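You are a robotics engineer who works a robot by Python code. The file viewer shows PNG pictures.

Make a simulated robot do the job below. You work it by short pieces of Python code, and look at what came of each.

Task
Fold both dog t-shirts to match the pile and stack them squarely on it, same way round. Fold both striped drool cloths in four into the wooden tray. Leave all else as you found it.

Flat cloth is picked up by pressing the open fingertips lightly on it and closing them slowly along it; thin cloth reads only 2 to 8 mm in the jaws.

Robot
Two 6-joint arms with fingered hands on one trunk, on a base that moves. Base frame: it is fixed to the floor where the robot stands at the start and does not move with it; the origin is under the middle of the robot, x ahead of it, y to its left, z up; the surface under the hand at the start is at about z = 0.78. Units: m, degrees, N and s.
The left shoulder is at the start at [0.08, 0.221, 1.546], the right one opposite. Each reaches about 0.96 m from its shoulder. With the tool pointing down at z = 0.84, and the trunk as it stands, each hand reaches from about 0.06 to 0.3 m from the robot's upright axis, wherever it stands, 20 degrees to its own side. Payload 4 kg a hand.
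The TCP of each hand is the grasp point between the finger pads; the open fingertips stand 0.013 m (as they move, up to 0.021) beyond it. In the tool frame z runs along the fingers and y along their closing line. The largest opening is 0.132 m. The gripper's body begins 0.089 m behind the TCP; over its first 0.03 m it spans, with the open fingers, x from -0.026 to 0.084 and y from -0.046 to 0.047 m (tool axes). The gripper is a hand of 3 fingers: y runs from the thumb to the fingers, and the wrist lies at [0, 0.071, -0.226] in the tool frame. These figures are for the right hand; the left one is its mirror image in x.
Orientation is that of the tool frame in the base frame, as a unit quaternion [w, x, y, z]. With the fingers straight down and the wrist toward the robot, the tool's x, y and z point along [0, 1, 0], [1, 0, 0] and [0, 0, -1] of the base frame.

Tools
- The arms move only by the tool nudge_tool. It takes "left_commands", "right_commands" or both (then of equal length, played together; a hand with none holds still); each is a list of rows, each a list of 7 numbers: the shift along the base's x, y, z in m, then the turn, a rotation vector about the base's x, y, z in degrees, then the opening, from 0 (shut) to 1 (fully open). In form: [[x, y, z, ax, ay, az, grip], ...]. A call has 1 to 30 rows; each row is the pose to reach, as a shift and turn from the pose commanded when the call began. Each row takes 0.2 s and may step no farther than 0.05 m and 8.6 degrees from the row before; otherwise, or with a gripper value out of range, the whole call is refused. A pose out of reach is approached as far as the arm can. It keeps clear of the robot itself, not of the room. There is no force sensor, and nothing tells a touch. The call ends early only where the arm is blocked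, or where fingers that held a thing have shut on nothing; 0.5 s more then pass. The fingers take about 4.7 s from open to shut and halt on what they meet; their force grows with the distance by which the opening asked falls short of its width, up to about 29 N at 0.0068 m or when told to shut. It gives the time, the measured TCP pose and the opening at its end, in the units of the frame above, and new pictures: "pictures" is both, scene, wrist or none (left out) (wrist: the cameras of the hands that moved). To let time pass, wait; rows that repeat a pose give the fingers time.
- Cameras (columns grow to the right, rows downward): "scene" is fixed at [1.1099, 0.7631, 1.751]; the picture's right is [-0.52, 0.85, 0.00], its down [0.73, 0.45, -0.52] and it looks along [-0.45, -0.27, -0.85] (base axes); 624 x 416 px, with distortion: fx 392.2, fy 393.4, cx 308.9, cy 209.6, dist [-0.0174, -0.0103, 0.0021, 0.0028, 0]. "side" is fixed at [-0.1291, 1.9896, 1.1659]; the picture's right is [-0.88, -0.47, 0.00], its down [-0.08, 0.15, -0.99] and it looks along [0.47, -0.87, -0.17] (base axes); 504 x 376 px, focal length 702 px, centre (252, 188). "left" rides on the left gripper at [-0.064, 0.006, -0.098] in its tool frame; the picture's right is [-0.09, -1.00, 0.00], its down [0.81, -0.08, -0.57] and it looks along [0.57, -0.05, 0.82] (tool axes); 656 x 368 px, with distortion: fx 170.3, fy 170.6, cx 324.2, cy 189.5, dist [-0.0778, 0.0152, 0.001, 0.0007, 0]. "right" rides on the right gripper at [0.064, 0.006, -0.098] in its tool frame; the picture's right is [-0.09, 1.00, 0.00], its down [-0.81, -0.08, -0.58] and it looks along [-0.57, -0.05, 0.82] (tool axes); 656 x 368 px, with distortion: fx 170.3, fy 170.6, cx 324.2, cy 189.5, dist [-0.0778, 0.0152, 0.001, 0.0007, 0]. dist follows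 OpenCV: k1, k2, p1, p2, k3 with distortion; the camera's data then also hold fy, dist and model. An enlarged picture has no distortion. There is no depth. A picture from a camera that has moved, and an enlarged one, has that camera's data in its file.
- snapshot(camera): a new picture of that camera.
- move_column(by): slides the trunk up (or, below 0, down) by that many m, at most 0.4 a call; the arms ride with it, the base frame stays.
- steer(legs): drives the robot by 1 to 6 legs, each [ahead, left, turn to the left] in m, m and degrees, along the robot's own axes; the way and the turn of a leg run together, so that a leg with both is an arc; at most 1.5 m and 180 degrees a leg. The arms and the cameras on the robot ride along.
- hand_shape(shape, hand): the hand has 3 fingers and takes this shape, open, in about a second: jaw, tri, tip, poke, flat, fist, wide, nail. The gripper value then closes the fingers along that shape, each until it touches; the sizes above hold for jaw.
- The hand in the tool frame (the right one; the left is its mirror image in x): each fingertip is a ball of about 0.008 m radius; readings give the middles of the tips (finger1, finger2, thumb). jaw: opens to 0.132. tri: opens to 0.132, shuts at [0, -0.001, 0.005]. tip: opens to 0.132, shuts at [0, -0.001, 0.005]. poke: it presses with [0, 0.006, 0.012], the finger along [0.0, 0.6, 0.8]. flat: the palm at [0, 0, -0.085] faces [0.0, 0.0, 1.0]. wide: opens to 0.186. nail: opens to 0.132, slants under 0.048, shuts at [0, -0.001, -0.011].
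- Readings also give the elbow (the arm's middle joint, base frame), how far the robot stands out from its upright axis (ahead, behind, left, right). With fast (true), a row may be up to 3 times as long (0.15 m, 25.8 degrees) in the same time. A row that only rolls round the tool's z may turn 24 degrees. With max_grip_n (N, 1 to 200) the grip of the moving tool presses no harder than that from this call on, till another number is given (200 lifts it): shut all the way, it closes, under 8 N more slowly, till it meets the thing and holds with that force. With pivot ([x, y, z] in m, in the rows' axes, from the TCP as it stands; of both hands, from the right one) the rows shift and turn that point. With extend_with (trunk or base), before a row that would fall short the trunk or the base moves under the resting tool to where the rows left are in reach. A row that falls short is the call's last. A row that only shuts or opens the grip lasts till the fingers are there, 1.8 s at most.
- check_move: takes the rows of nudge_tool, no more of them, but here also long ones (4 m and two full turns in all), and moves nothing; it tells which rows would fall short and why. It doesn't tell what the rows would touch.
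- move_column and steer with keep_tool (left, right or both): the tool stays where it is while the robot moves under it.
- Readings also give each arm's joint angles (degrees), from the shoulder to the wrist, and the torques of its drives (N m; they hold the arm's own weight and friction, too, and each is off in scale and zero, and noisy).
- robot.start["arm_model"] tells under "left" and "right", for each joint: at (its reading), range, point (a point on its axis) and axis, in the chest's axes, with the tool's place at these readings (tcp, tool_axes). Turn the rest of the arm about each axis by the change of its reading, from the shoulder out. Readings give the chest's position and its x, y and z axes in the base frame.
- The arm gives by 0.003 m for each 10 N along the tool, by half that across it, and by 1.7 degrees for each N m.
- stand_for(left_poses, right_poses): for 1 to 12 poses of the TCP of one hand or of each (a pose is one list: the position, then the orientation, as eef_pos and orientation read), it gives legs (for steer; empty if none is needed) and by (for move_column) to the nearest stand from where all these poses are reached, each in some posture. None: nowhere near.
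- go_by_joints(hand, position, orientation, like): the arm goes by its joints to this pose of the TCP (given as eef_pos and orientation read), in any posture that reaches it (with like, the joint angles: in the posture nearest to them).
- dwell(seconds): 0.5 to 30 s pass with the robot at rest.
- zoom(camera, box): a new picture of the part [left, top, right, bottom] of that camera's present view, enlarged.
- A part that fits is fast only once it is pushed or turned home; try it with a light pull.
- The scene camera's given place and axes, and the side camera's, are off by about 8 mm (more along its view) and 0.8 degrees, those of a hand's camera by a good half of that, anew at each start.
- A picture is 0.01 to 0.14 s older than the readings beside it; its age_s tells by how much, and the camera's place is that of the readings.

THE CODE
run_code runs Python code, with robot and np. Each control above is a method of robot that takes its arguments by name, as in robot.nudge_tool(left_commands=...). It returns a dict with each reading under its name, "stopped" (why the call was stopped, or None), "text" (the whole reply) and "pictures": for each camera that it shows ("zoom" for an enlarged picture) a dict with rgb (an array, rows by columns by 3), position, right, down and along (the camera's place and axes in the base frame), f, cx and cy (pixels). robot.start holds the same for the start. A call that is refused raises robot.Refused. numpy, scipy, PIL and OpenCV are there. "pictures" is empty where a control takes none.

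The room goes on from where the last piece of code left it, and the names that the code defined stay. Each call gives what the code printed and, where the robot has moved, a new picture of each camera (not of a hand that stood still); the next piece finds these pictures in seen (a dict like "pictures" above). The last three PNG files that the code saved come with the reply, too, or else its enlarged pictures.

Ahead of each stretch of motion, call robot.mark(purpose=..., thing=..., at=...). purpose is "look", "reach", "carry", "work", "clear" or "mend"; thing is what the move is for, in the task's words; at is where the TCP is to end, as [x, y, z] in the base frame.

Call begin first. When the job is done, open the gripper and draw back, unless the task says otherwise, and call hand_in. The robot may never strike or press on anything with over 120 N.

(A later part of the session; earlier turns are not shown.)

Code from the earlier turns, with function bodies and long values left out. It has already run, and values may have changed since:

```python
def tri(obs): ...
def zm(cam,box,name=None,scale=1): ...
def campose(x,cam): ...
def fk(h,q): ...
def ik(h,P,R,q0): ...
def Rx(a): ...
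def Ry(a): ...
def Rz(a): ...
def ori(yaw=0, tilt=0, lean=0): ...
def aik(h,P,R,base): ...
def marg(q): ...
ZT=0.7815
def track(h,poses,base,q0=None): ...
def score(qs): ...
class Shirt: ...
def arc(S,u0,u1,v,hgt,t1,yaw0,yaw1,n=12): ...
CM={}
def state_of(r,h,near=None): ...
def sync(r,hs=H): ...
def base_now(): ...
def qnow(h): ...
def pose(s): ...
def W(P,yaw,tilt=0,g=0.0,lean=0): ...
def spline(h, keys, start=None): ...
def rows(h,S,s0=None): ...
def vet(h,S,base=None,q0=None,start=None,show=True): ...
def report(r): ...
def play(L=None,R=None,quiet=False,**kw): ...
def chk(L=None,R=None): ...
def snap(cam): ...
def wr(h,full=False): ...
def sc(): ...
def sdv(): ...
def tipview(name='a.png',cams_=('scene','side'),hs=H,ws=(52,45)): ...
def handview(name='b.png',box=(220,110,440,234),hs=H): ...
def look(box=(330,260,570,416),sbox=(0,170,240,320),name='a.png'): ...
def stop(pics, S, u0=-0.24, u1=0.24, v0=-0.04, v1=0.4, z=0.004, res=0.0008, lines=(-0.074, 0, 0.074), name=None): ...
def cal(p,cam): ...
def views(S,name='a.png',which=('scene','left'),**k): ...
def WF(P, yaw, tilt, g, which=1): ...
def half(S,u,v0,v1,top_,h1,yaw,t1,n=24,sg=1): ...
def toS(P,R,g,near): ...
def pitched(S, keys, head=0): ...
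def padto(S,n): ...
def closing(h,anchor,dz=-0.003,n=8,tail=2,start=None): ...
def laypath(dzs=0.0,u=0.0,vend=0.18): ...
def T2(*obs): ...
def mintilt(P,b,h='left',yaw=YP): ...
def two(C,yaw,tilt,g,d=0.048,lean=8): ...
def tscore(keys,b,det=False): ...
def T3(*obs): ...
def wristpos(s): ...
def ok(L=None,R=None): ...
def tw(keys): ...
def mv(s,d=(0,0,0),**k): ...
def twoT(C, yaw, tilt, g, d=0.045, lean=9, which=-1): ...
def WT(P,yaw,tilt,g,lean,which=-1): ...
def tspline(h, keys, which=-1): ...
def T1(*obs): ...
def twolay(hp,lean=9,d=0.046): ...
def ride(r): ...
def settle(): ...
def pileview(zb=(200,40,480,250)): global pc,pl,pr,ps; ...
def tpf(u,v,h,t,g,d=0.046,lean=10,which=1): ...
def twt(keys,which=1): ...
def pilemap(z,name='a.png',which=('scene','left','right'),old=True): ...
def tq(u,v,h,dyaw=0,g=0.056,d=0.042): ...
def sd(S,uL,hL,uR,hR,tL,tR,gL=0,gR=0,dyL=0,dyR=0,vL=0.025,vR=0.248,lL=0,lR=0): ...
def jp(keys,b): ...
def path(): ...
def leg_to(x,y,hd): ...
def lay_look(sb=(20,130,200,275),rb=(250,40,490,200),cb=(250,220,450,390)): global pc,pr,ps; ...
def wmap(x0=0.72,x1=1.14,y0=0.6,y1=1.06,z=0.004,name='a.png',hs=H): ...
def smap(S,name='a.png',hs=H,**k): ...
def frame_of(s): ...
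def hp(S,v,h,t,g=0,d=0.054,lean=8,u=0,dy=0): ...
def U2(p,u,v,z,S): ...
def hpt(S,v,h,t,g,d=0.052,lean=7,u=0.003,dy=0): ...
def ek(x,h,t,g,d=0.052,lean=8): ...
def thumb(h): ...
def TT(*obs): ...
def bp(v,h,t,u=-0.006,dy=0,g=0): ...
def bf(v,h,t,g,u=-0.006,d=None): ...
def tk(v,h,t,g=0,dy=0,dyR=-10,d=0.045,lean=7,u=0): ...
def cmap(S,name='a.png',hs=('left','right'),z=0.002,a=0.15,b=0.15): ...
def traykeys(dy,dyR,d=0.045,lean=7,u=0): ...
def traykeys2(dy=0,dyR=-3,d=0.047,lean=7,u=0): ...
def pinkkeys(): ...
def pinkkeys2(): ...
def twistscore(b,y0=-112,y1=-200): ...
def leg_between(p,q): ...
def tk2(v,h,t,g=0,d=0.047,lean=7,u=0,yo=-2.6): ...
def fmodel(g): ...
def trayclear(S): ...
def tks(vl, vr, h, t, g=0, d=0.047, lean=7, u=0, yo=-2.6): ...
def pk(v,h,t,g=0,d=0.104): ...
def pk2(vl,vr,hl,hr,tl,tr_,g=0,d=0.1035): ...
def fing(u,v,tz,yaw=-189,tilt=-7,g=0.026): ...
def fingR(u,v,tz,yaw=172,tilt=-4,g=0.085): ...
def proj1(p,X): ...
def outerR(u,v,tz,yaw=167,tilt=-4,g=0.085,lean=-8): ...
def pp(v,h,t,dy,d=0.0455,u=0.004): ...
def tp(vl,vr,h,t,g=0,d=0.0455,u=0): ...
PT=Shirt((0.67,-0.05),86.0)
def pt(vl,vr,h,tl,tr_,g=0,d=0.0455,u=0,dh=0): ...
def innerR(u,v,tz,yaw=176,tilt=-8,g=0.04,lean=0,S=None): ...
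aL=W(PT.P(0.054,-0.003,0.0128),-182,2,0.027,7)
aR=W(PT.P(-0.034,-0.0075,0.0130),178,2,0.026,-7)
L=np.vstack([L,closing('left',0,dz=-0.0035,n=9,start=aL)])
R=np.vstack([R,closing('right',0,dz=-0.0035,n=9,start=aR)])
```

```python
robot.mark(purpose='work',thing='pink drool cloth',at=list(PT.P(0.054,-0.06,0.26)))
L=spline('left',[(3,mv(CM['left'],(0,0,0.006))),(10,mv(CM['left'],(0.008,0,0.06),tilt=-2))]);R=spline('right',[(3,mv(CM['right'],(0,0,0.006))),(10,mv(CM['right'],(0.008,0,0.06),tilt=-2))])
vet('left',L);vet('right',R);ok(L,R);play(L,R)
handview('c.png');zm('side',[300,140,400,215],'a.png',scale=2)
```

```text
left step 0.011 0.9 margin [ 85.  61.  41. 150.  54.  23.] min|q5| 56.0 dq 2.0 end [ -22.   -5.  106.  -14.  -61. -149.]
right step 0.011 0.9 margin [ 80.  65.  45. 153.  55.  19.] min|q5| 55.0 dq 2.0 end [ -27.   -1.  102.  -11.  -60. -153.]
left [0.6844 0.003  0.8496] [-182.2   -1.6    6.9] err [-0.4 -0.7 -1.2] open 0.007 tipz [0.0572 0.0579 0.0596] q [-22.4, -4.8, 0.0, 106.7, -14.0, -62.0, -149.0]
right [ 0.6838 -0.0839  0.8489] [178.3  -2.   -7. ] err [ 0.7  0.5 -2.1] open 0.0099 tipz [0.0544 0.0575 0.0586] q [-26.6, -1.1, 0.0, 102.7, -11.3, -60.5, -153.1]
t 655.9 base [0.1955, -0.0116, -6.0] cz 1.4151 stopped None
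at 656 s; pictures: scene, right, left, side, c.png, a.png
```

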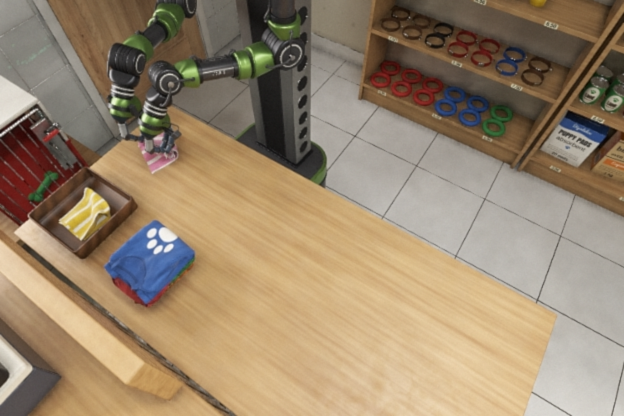

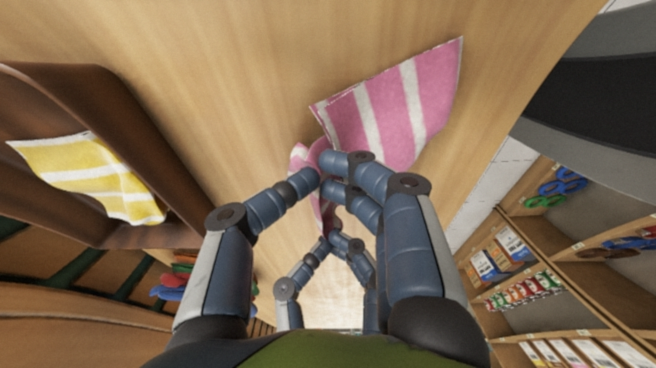

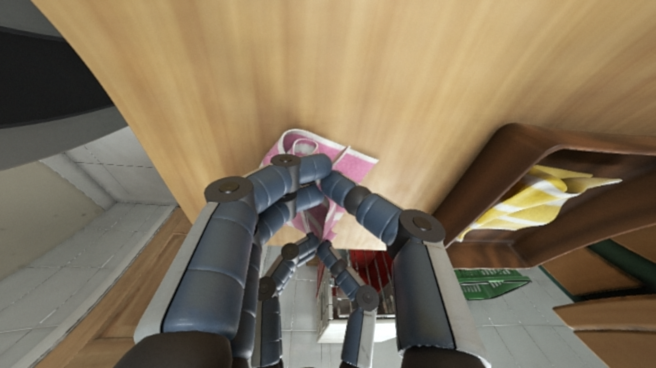

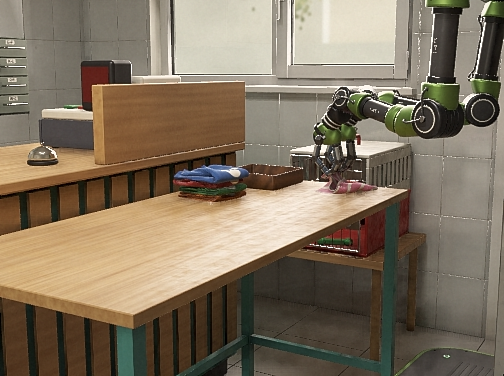

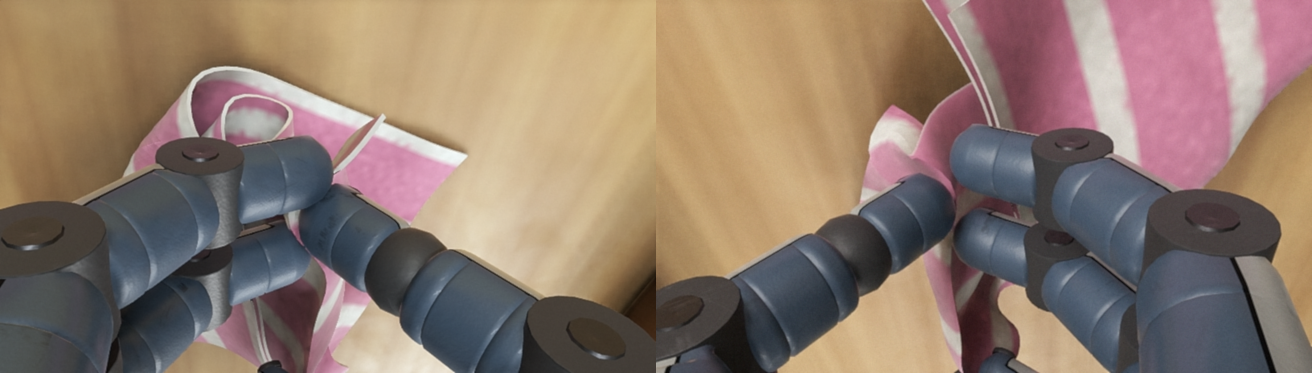

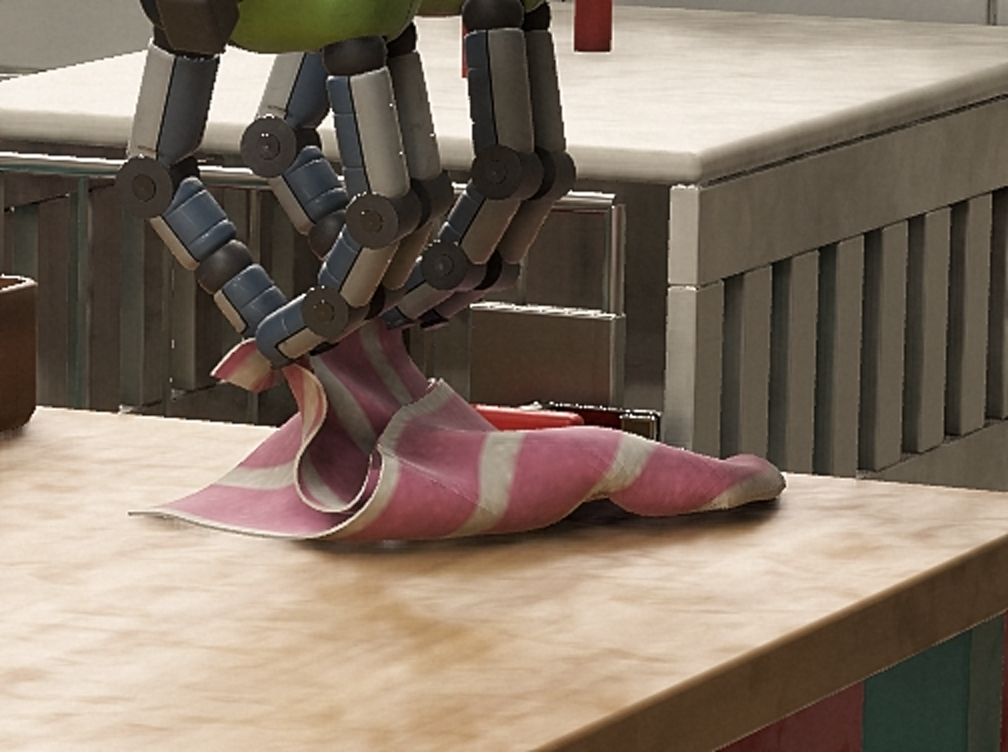

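```python
robot.mark(purpose='mend',thing='pink drool cloth',at=list(PT.P(0.052,-0.003,0.013)))
bR=W(PT.P(-0.034,-0.012,0.017),178,0,0,-12);bL=W(PT.P(0.054,-0.007,0.0175),-182,2,0,3)
L=spline('left',[(9,bL),(16,mv(bL,(0,0,-0.0005),g=0.032)),(19,mv(bL,(0,0,0.012),g=0.034))]);R=padto(spline('right',[(9,bR)]),len(L))
vet('left',L);vet('right',R);ok(L,R);play(L,R)
handview('c.png',box=(200,90,440,234));zm('side',[300,150,400,215],'a.png',scale=2);cmap(PT,'b.png',hs=('scene','left'),z=0.003,a=0.11,b=0.11)
```

```text
left step 0.009 0.9 margin [ 84.  61.  41. 147.  54.  23.] min|q5| 59.0 dq 2.0 end [ -23.   -2.   98.  -17.  -61. -148.]
right step 0.009 0.9 margin [ 80.  64.  45. 153.  55.  17.] min|q5| 51.0 dq 2.0 end [ -23.   -2.   94.   -5.  -51. -155.]
left [0.6803 0.0034 0.81  ] [-182.    2.    3.] err [-0.4  0.  -1. ] open 0.0333 tipz [0.0155 0.0162 0.0153] q [-23.8, -2.5, 0.0, 98.8, -16.7, -61.6, -147.7]
right [ 0.6799 -0.0846  0.7978] [178.   0. -12.] err [ 0.3  0.2 -0.7] open 0.007 tipz [0.0035 0.0075 0.0078] q [-23.5, -1.7, 0.0, 94.7, -4.7, -51.7, -154.7]
t 660.7 base [0.1955, -0.0116, -6.0] cz 1.4151 stopped None
at 661 s; pictures: scene, right, left, side, c.png, a.png, b.png
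```

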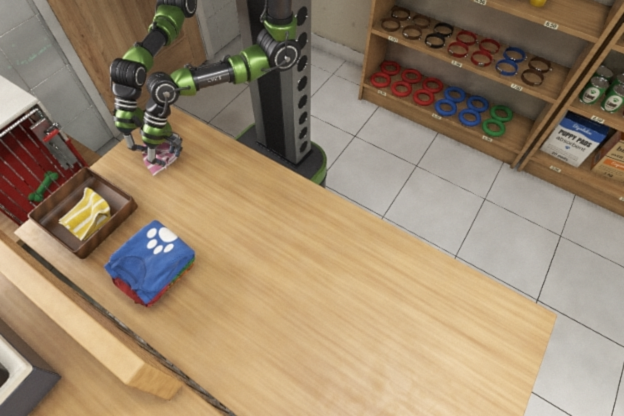

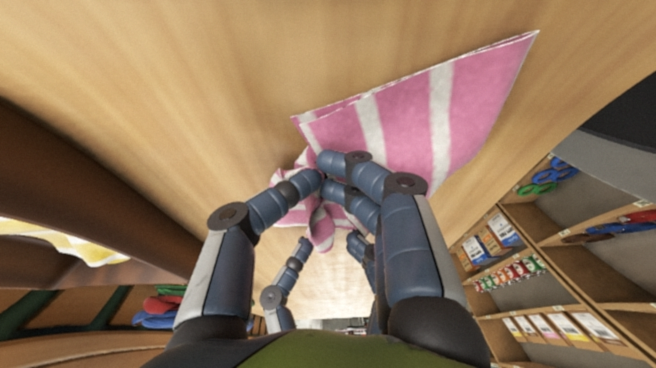

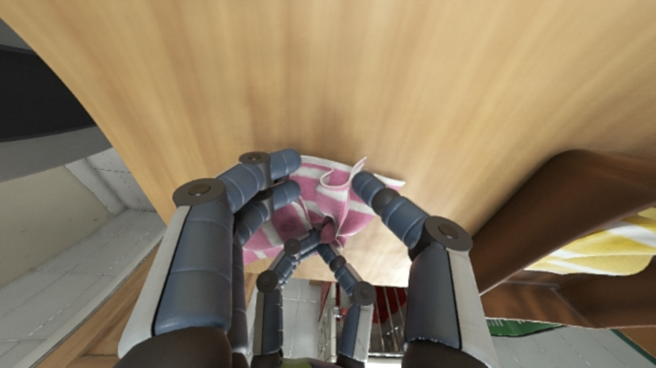

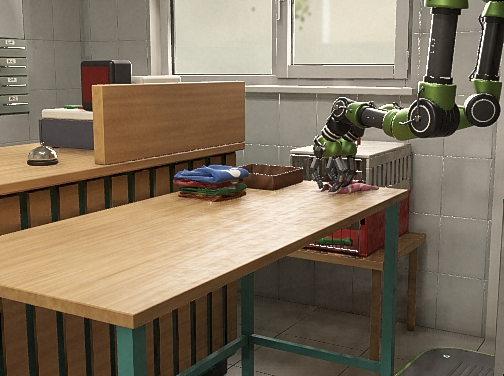

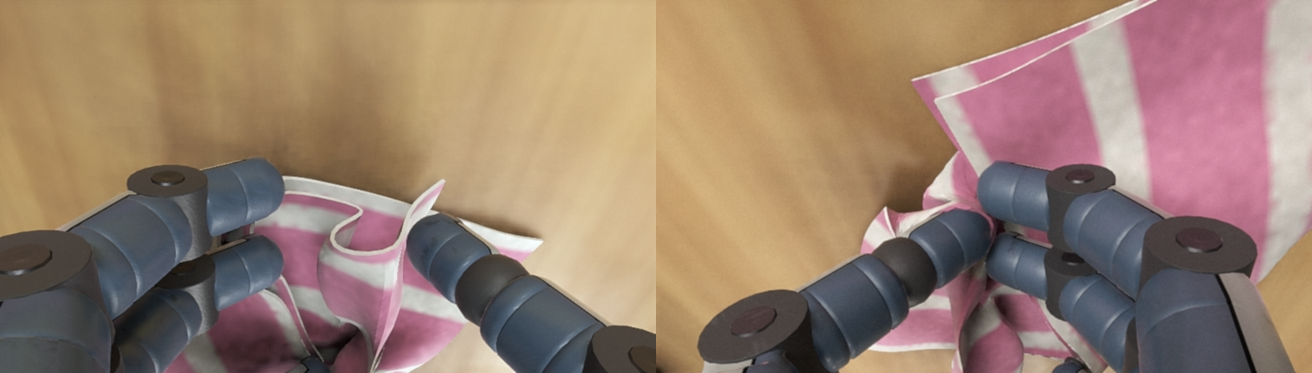

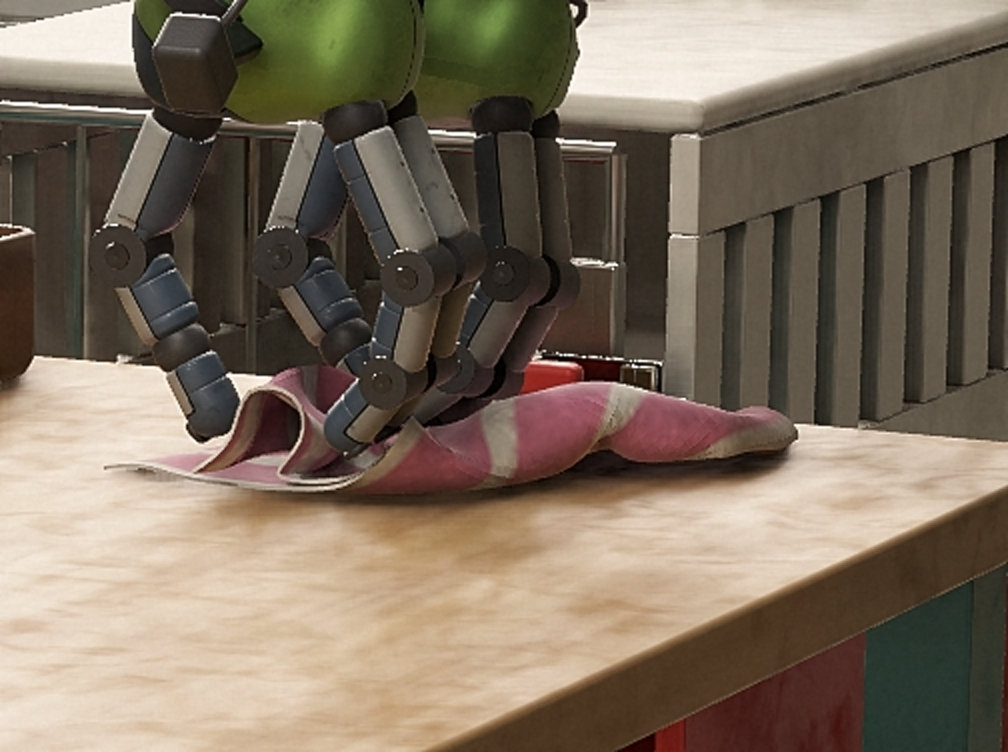

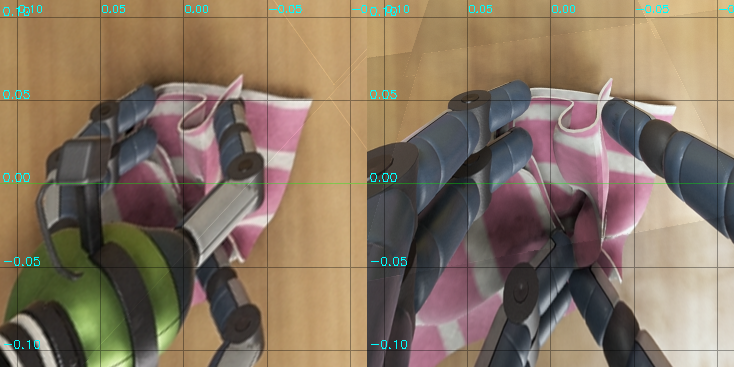

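```python
L=spline('left',[(4,mv(CM['left'],(0.008,0,0.022))),(9,W(PT.P(0.046,-0.03,0.056),-186,2,0.034,3))])
R=spline('right',[(9,W(PT.P(-0.052,-0.048,0.018),176,0,0,-12))])
vet('left',L);vet('right',R);ok(L,R);play(L,R)
handview('c.png',box=(200,90,440,234));zm('side',[295,150,395,215],'a.png',scale=2);cmap(PT,'b.png',hs=('scene','left'),z=0.003,a=0.11,b=0.13)
```

```text
left step 0.008 1.2 margin [ 84.  64.  46. 147.  51.  17.] min|q5| 61.0 dq 1.0 end [ -22.    1.   99.  -13.  -64. -155.]
right step 0.007 0.3 margin [ 84.  64.  53. 159.  64.  15.] min|q5| 51.0 dq 1.0 end [ -20.    3.   90.   -3.  -51. -157.]
left [ 0.7029 -0.0059  0.8364] [-185.9    2.2    3. ] err [-0.2  0.3 -1.1] open 0.0333 tipz [0.042  0.0427 0.0416] q [-22.7, 1.2, 0.0, 99.2, -12.8, -64.4, -154.4]
right [ 0.7143 -0.1054  0.7982] [176.1   0.  -12.3] err [ 0.  -0.2 -1.3] open 0.0069 tipz [0.0038 0.008  0.0082] q [-19.4, 2.4, 0.0, 90.2, -2.7, -51.1, -157.4]
t 662.9 base [0.1955, -0.0116, -6.0] cz 1.4151 stopped None
at 663 s; pictures: scene, right, left, side, c.png, a.png, b.png
```

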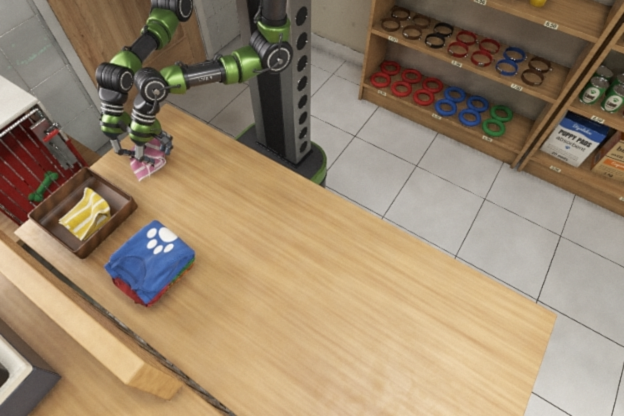

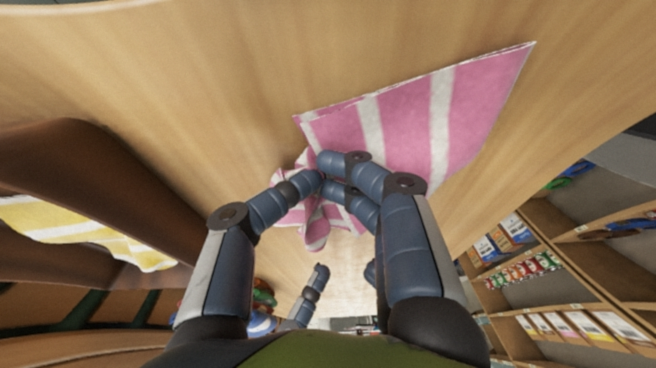

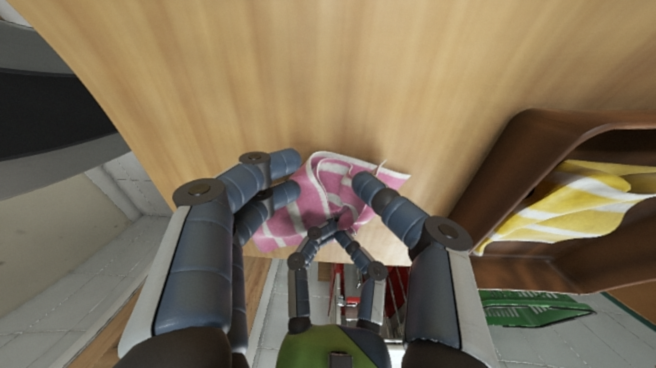

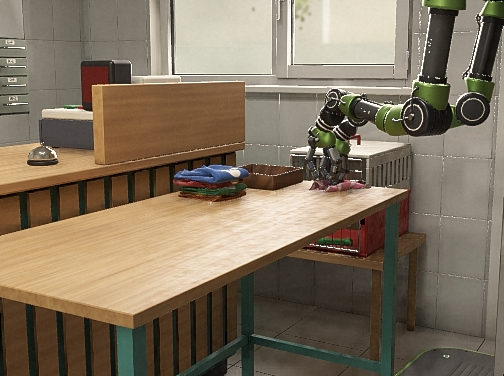

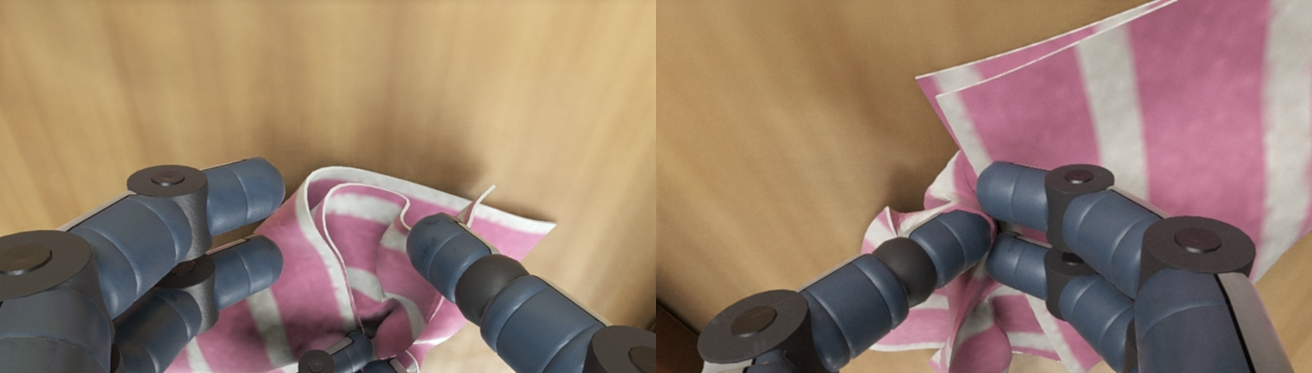

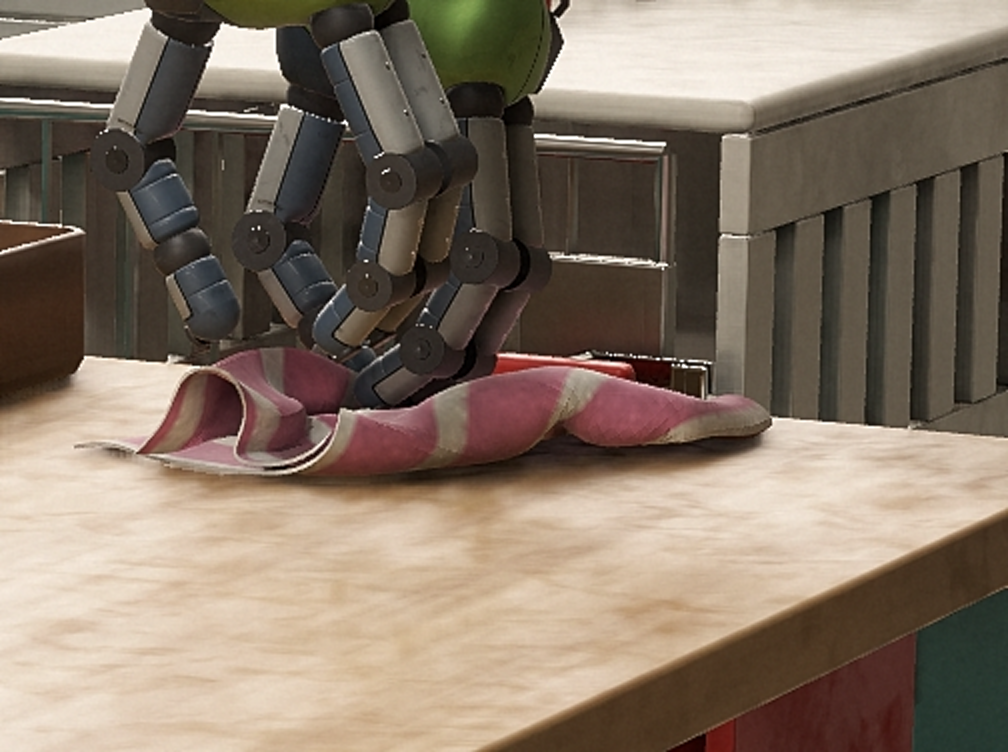

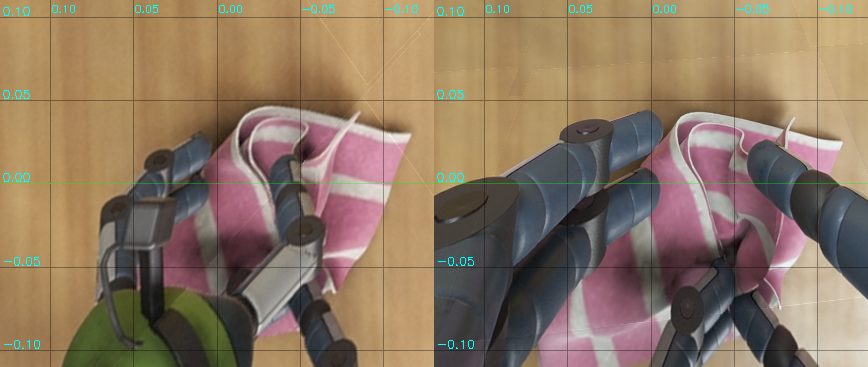

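```python
pl=cal(zm('left',[200,90,440,234]),'left');ps=cal(zm('side',[295,150,395,215]),'side');pc=cal(zm('scene',[115,135,185,195],'a.png',scale=2),'scene')
for n,obs in [('upper corner',[(pl,494,186),(ps,137/2,452/2)]),('lower corner',[(pl,556,222),(ps,76/2,446/2)]),('near foot',[(pl,407,203),(ps,238/2,452/2)]),('fold nose',[(pl,305,185),(ps,325/2,455/2)])]:
    X,e=tri(obs);print(n,np.round(PT.uv(X),3),round(X[2]-ZT,3),np.round(e,4))
zm('left',[290,130,430,250],'b.png',scale=2);zm('side',[298,172,348,200],'c.png',scale=2)
```

```text
upper corner [ 0.039 -0.085] 0.003 [0.0009 0.0009]
lower corner [ 0.024 -0.115] 0.0 [0.001 0.001]
near foot [ 0.03  -0.054] 0.005 [0.0006 0.0006]
fold nose [ 0.039 -0.017] 0.009 [0.0018 0.0018]
at 663 s; pictures: a.png, b.png, c.png
```

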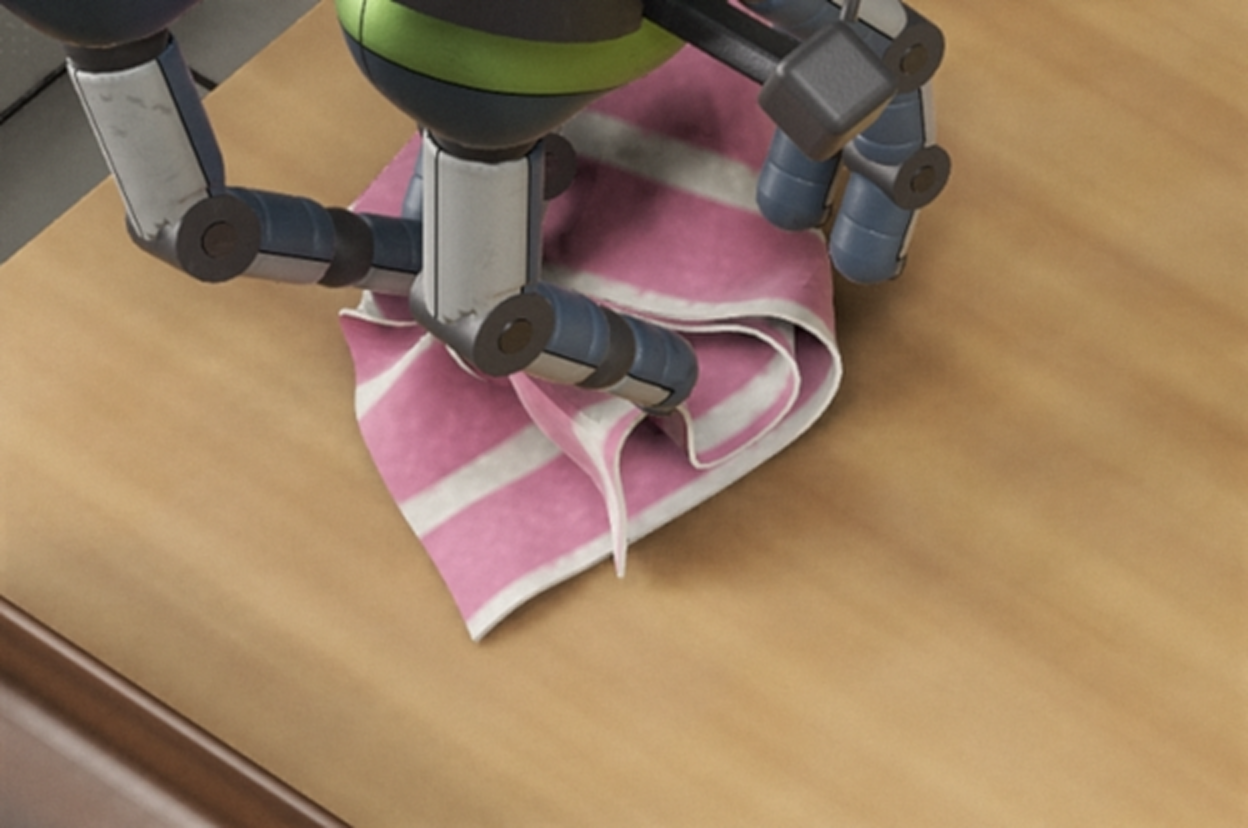

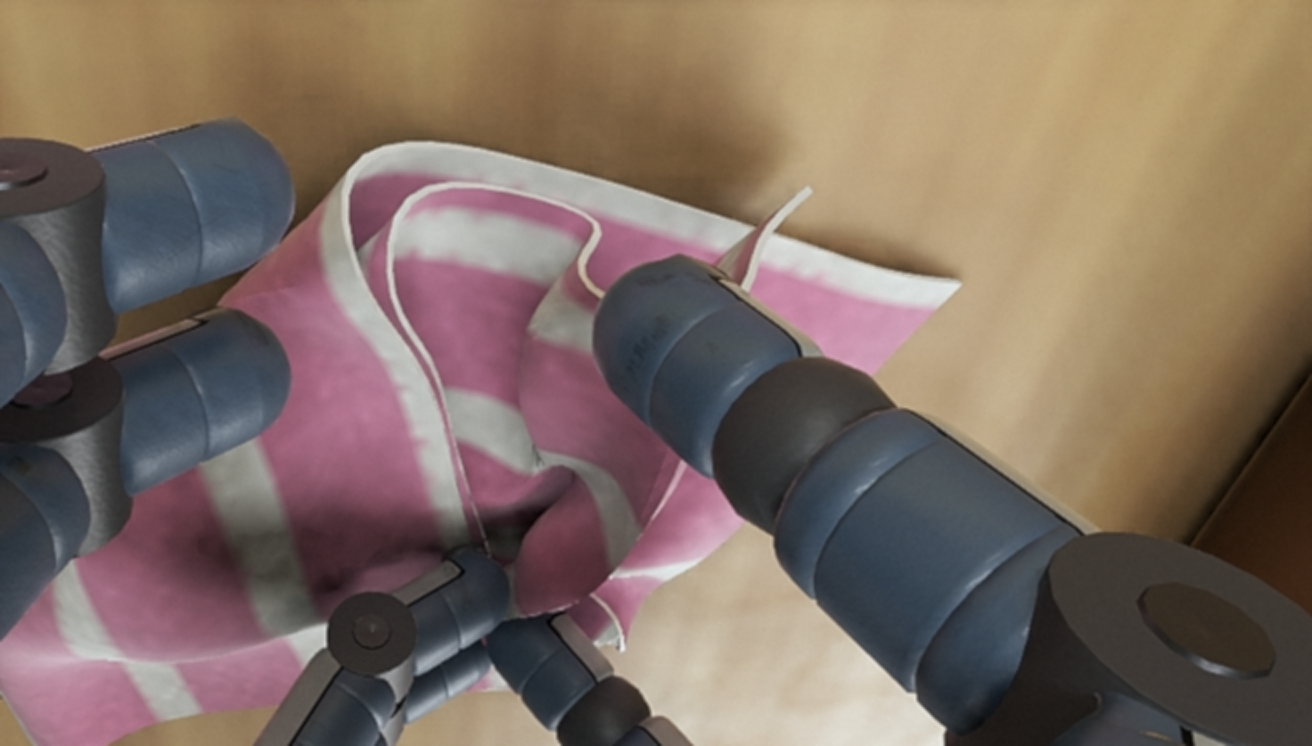

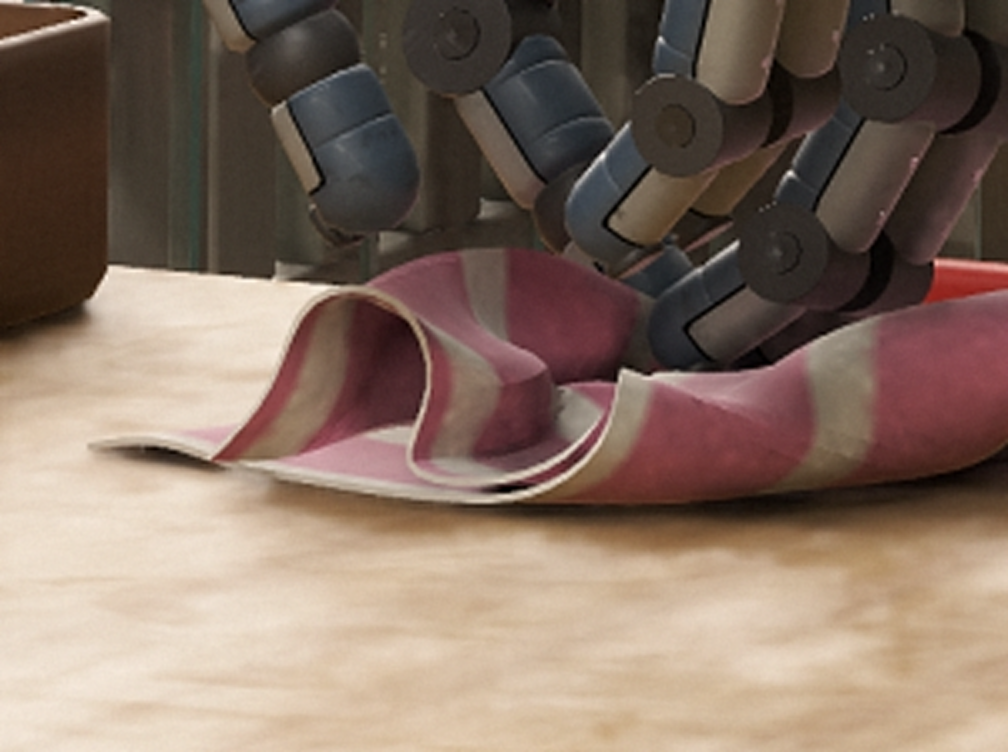

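```python
s=CM['right'];F=s[:3]+pose(s)[1]@np.array([0,0.0085,0.005]);F[2]=ZT+0.0105
R1=tspline('right',[(4,W(F+[0,0,0.001],176,1,0.0,-3)),(12,W(F,176,1.5,0.036,-2))],which=1)
R=np.vstack([R1,spline('right',[(6,mv(R1[-1],(0.004,-0.004,0.036)))],start=R1[-1])])
L=padto(spline('left',[(5,mv(CM['left'],(0,0.012,0.004)))]),len(R))
vet('left',L);vet('right',R);ok(L,R);play(L,R)
handview('c.png',box=(200,70,460,234));zm('side',[295,150,395,215],'a.png',scale=2);cmap(PT,'b.png',hs=('scene','left','right'),z=0.003,a=0.14,b=0.14)
```

```text
left step 0.004 0.0 margin [ 85.  67.  47. 151.  51.  16.] min|q5| 64.0 dq 1.0 end [ -21.    1.  100.  -12.  -64. -156.]
right step 0.009 3.1 margin [ 83.  69.  57. 150.  54.  15.] min|q5| 51.0 dq 4.0 end [ -23.    9.   89.  -13.  -61. -156.]
left [0.7033 0.0058 0.8405] [-185.9    2.2    3. ] err [ 0.2  0.  -1. ] open 0.0333 tipz [0.0461 0.0468 0.0457] q [-21.1, 0.4, 0.0, 100.8, -11.7, -64.9, -156.2]
right [ 0.737  -0.1095  0.8309] [176.    1.3  -2. ] err [ 0.6  0.1 -1.4] open 0.0354 tipz [0.0374 0.0374 0.0368] q [-23.0, 8.2, 0.0, 89.7, -13.1, -61.2, -155.8]
t 667.6 base [0.1955, -0.0116, -6.0] cz 1.4151 stopped None
at 668 s; pictures: scene, right, left, side, c.png, a.png, b.png
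```

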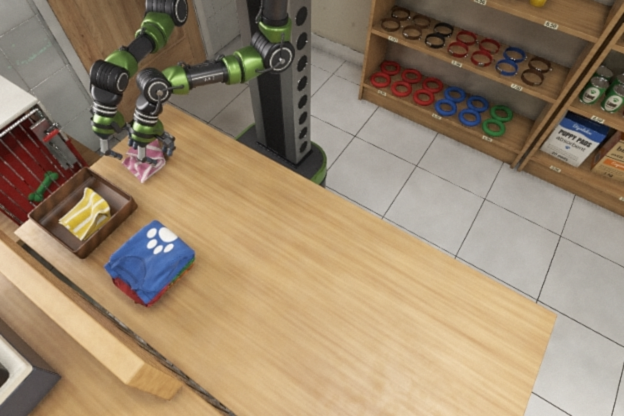

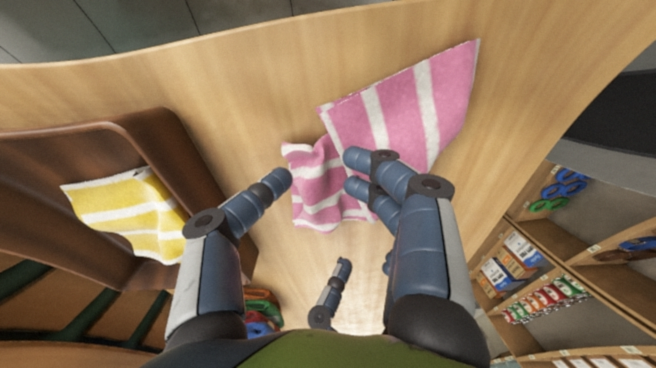

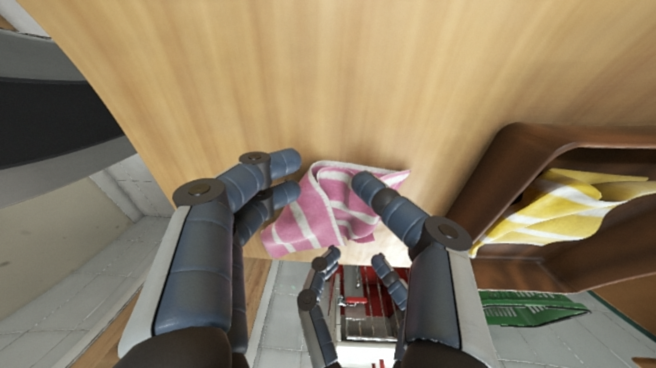

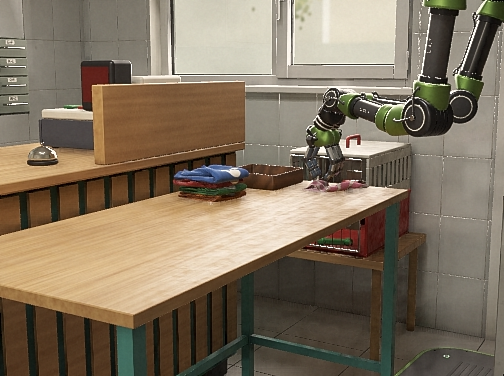

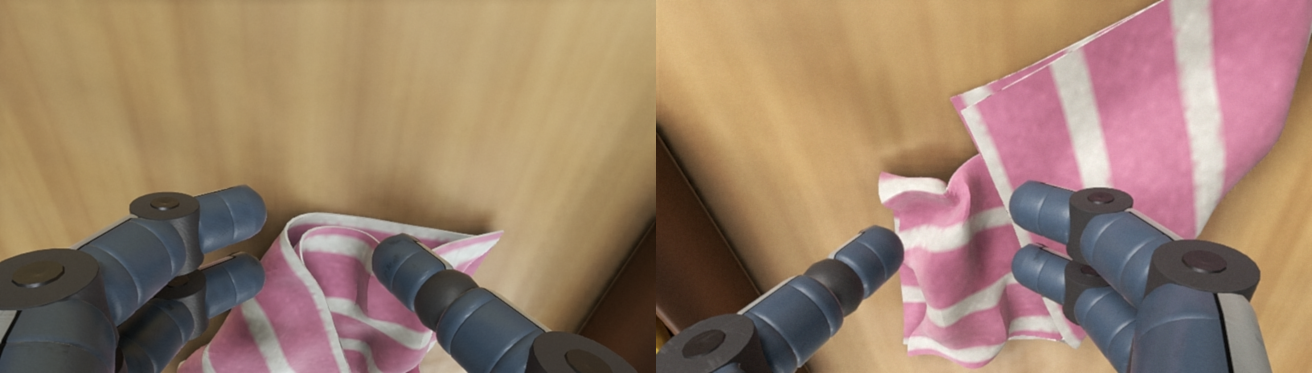

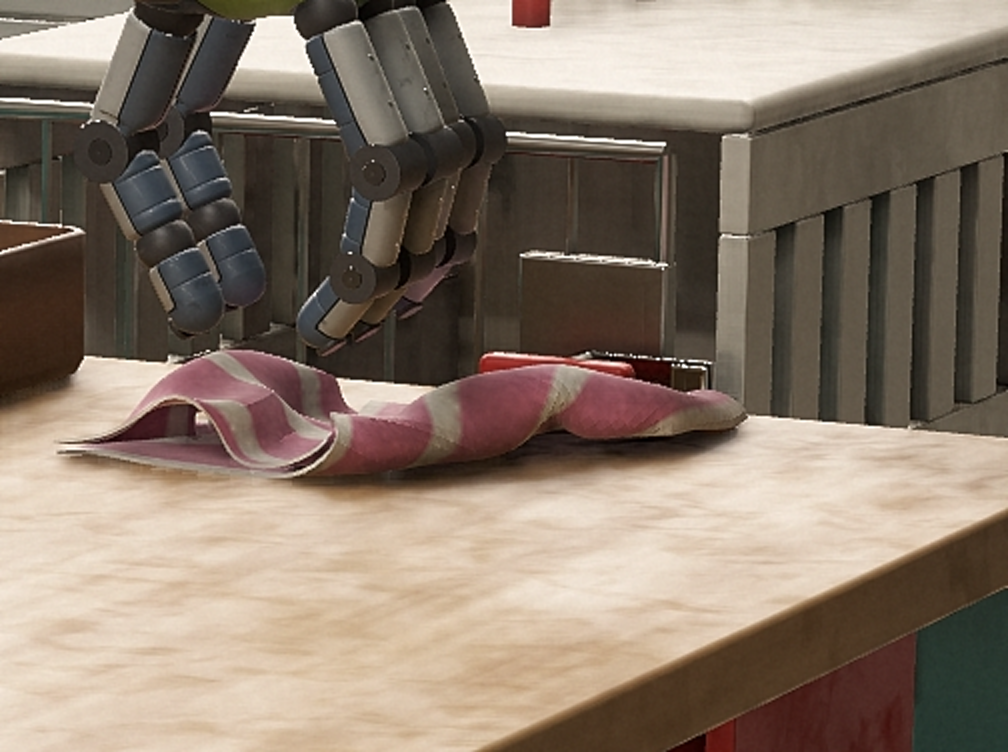

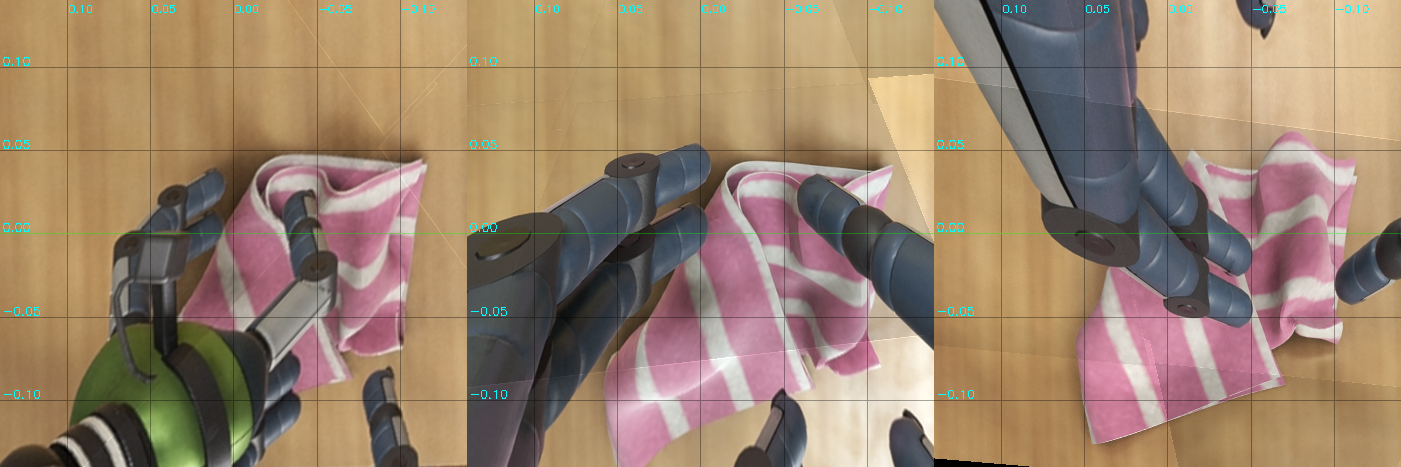

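```python
T=PT.P(0.012,-0.099,0.0092)
L=tspline('left',[(8,W(T+[0,0,0.024],-189,12,0.014,2)),(13,W(T,-189,12,0.014,2)),(20,W(T+[0,0,-0.0003],-189,1.6,0.029,2))])
R=spline('right',[(11,innerR(-0.090,-0.03,0.022,yaw=178,g=0.036)),(17,innerR(-0.090,-0.03,0.0008,yaw=178,g=0.036)),(20,innerR(-0.090,-0.03,0.0008,yaw=178,g=0.036))])
R2=spline('right',[(10,innerR(-0.096,0.016,0.0008,yaw=178,g=0.036))],start=R[-1]);R=np.vstack([R,R2]);L=padto(L,len(R))
vet('left',L);vet('right',R);print(trayclear(L).min(0));ok(L,R);play(L,R)
handview('c.png',box=(170,70,460,250));zm('side',[295,150,395,215],'a.png',scale=2);cmap(PT,'b.png',hs=('scene','left','right'),z=0.003,a=0.14,b=0.14)
```

```text
left step 0.013 2.2 margin [ 83.  67.  47. 150.  47.  13.] min|q5| 55.0 dq 4.0 end [ -24.   10.   81.  -14.  -55. -154.]
right step 0.007 1.3 margin [ 84.  58.  47. 146.  54.  13.] min|q5| 46.0 dq 2.0 end [ -21.   -8.  100.  -18.  -46. -156.]
[ 0.03067321 -0.001099  ]
left [ 0.7471 -0.0416  0.7952] [-189.1    1.8    2.1] err [ 0.1 -0.4  0.2] open 0.016 tipz [0.0016 0.002  0.0021] q [-24.0, 9.8, 0.0, 81.7, -13.7, -55.5, -154.2]
right [ 0.6741 -0.1569  0.7994] [177.8  -8.   -0.2] err [1.6 0.6 0.5] open 0.0355 tipz [0.0022 0.0014 0.0096] q [-21.1, -7.8, 0.0, 100.0, -17.3, -46.7, -156.0]
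t 673.9 base [0.1955, -0.0116, -6.0] cz 1.4151 stopped None
at 674 s; pictures: scene, right, left, side, c.png, a.png, b.png
```

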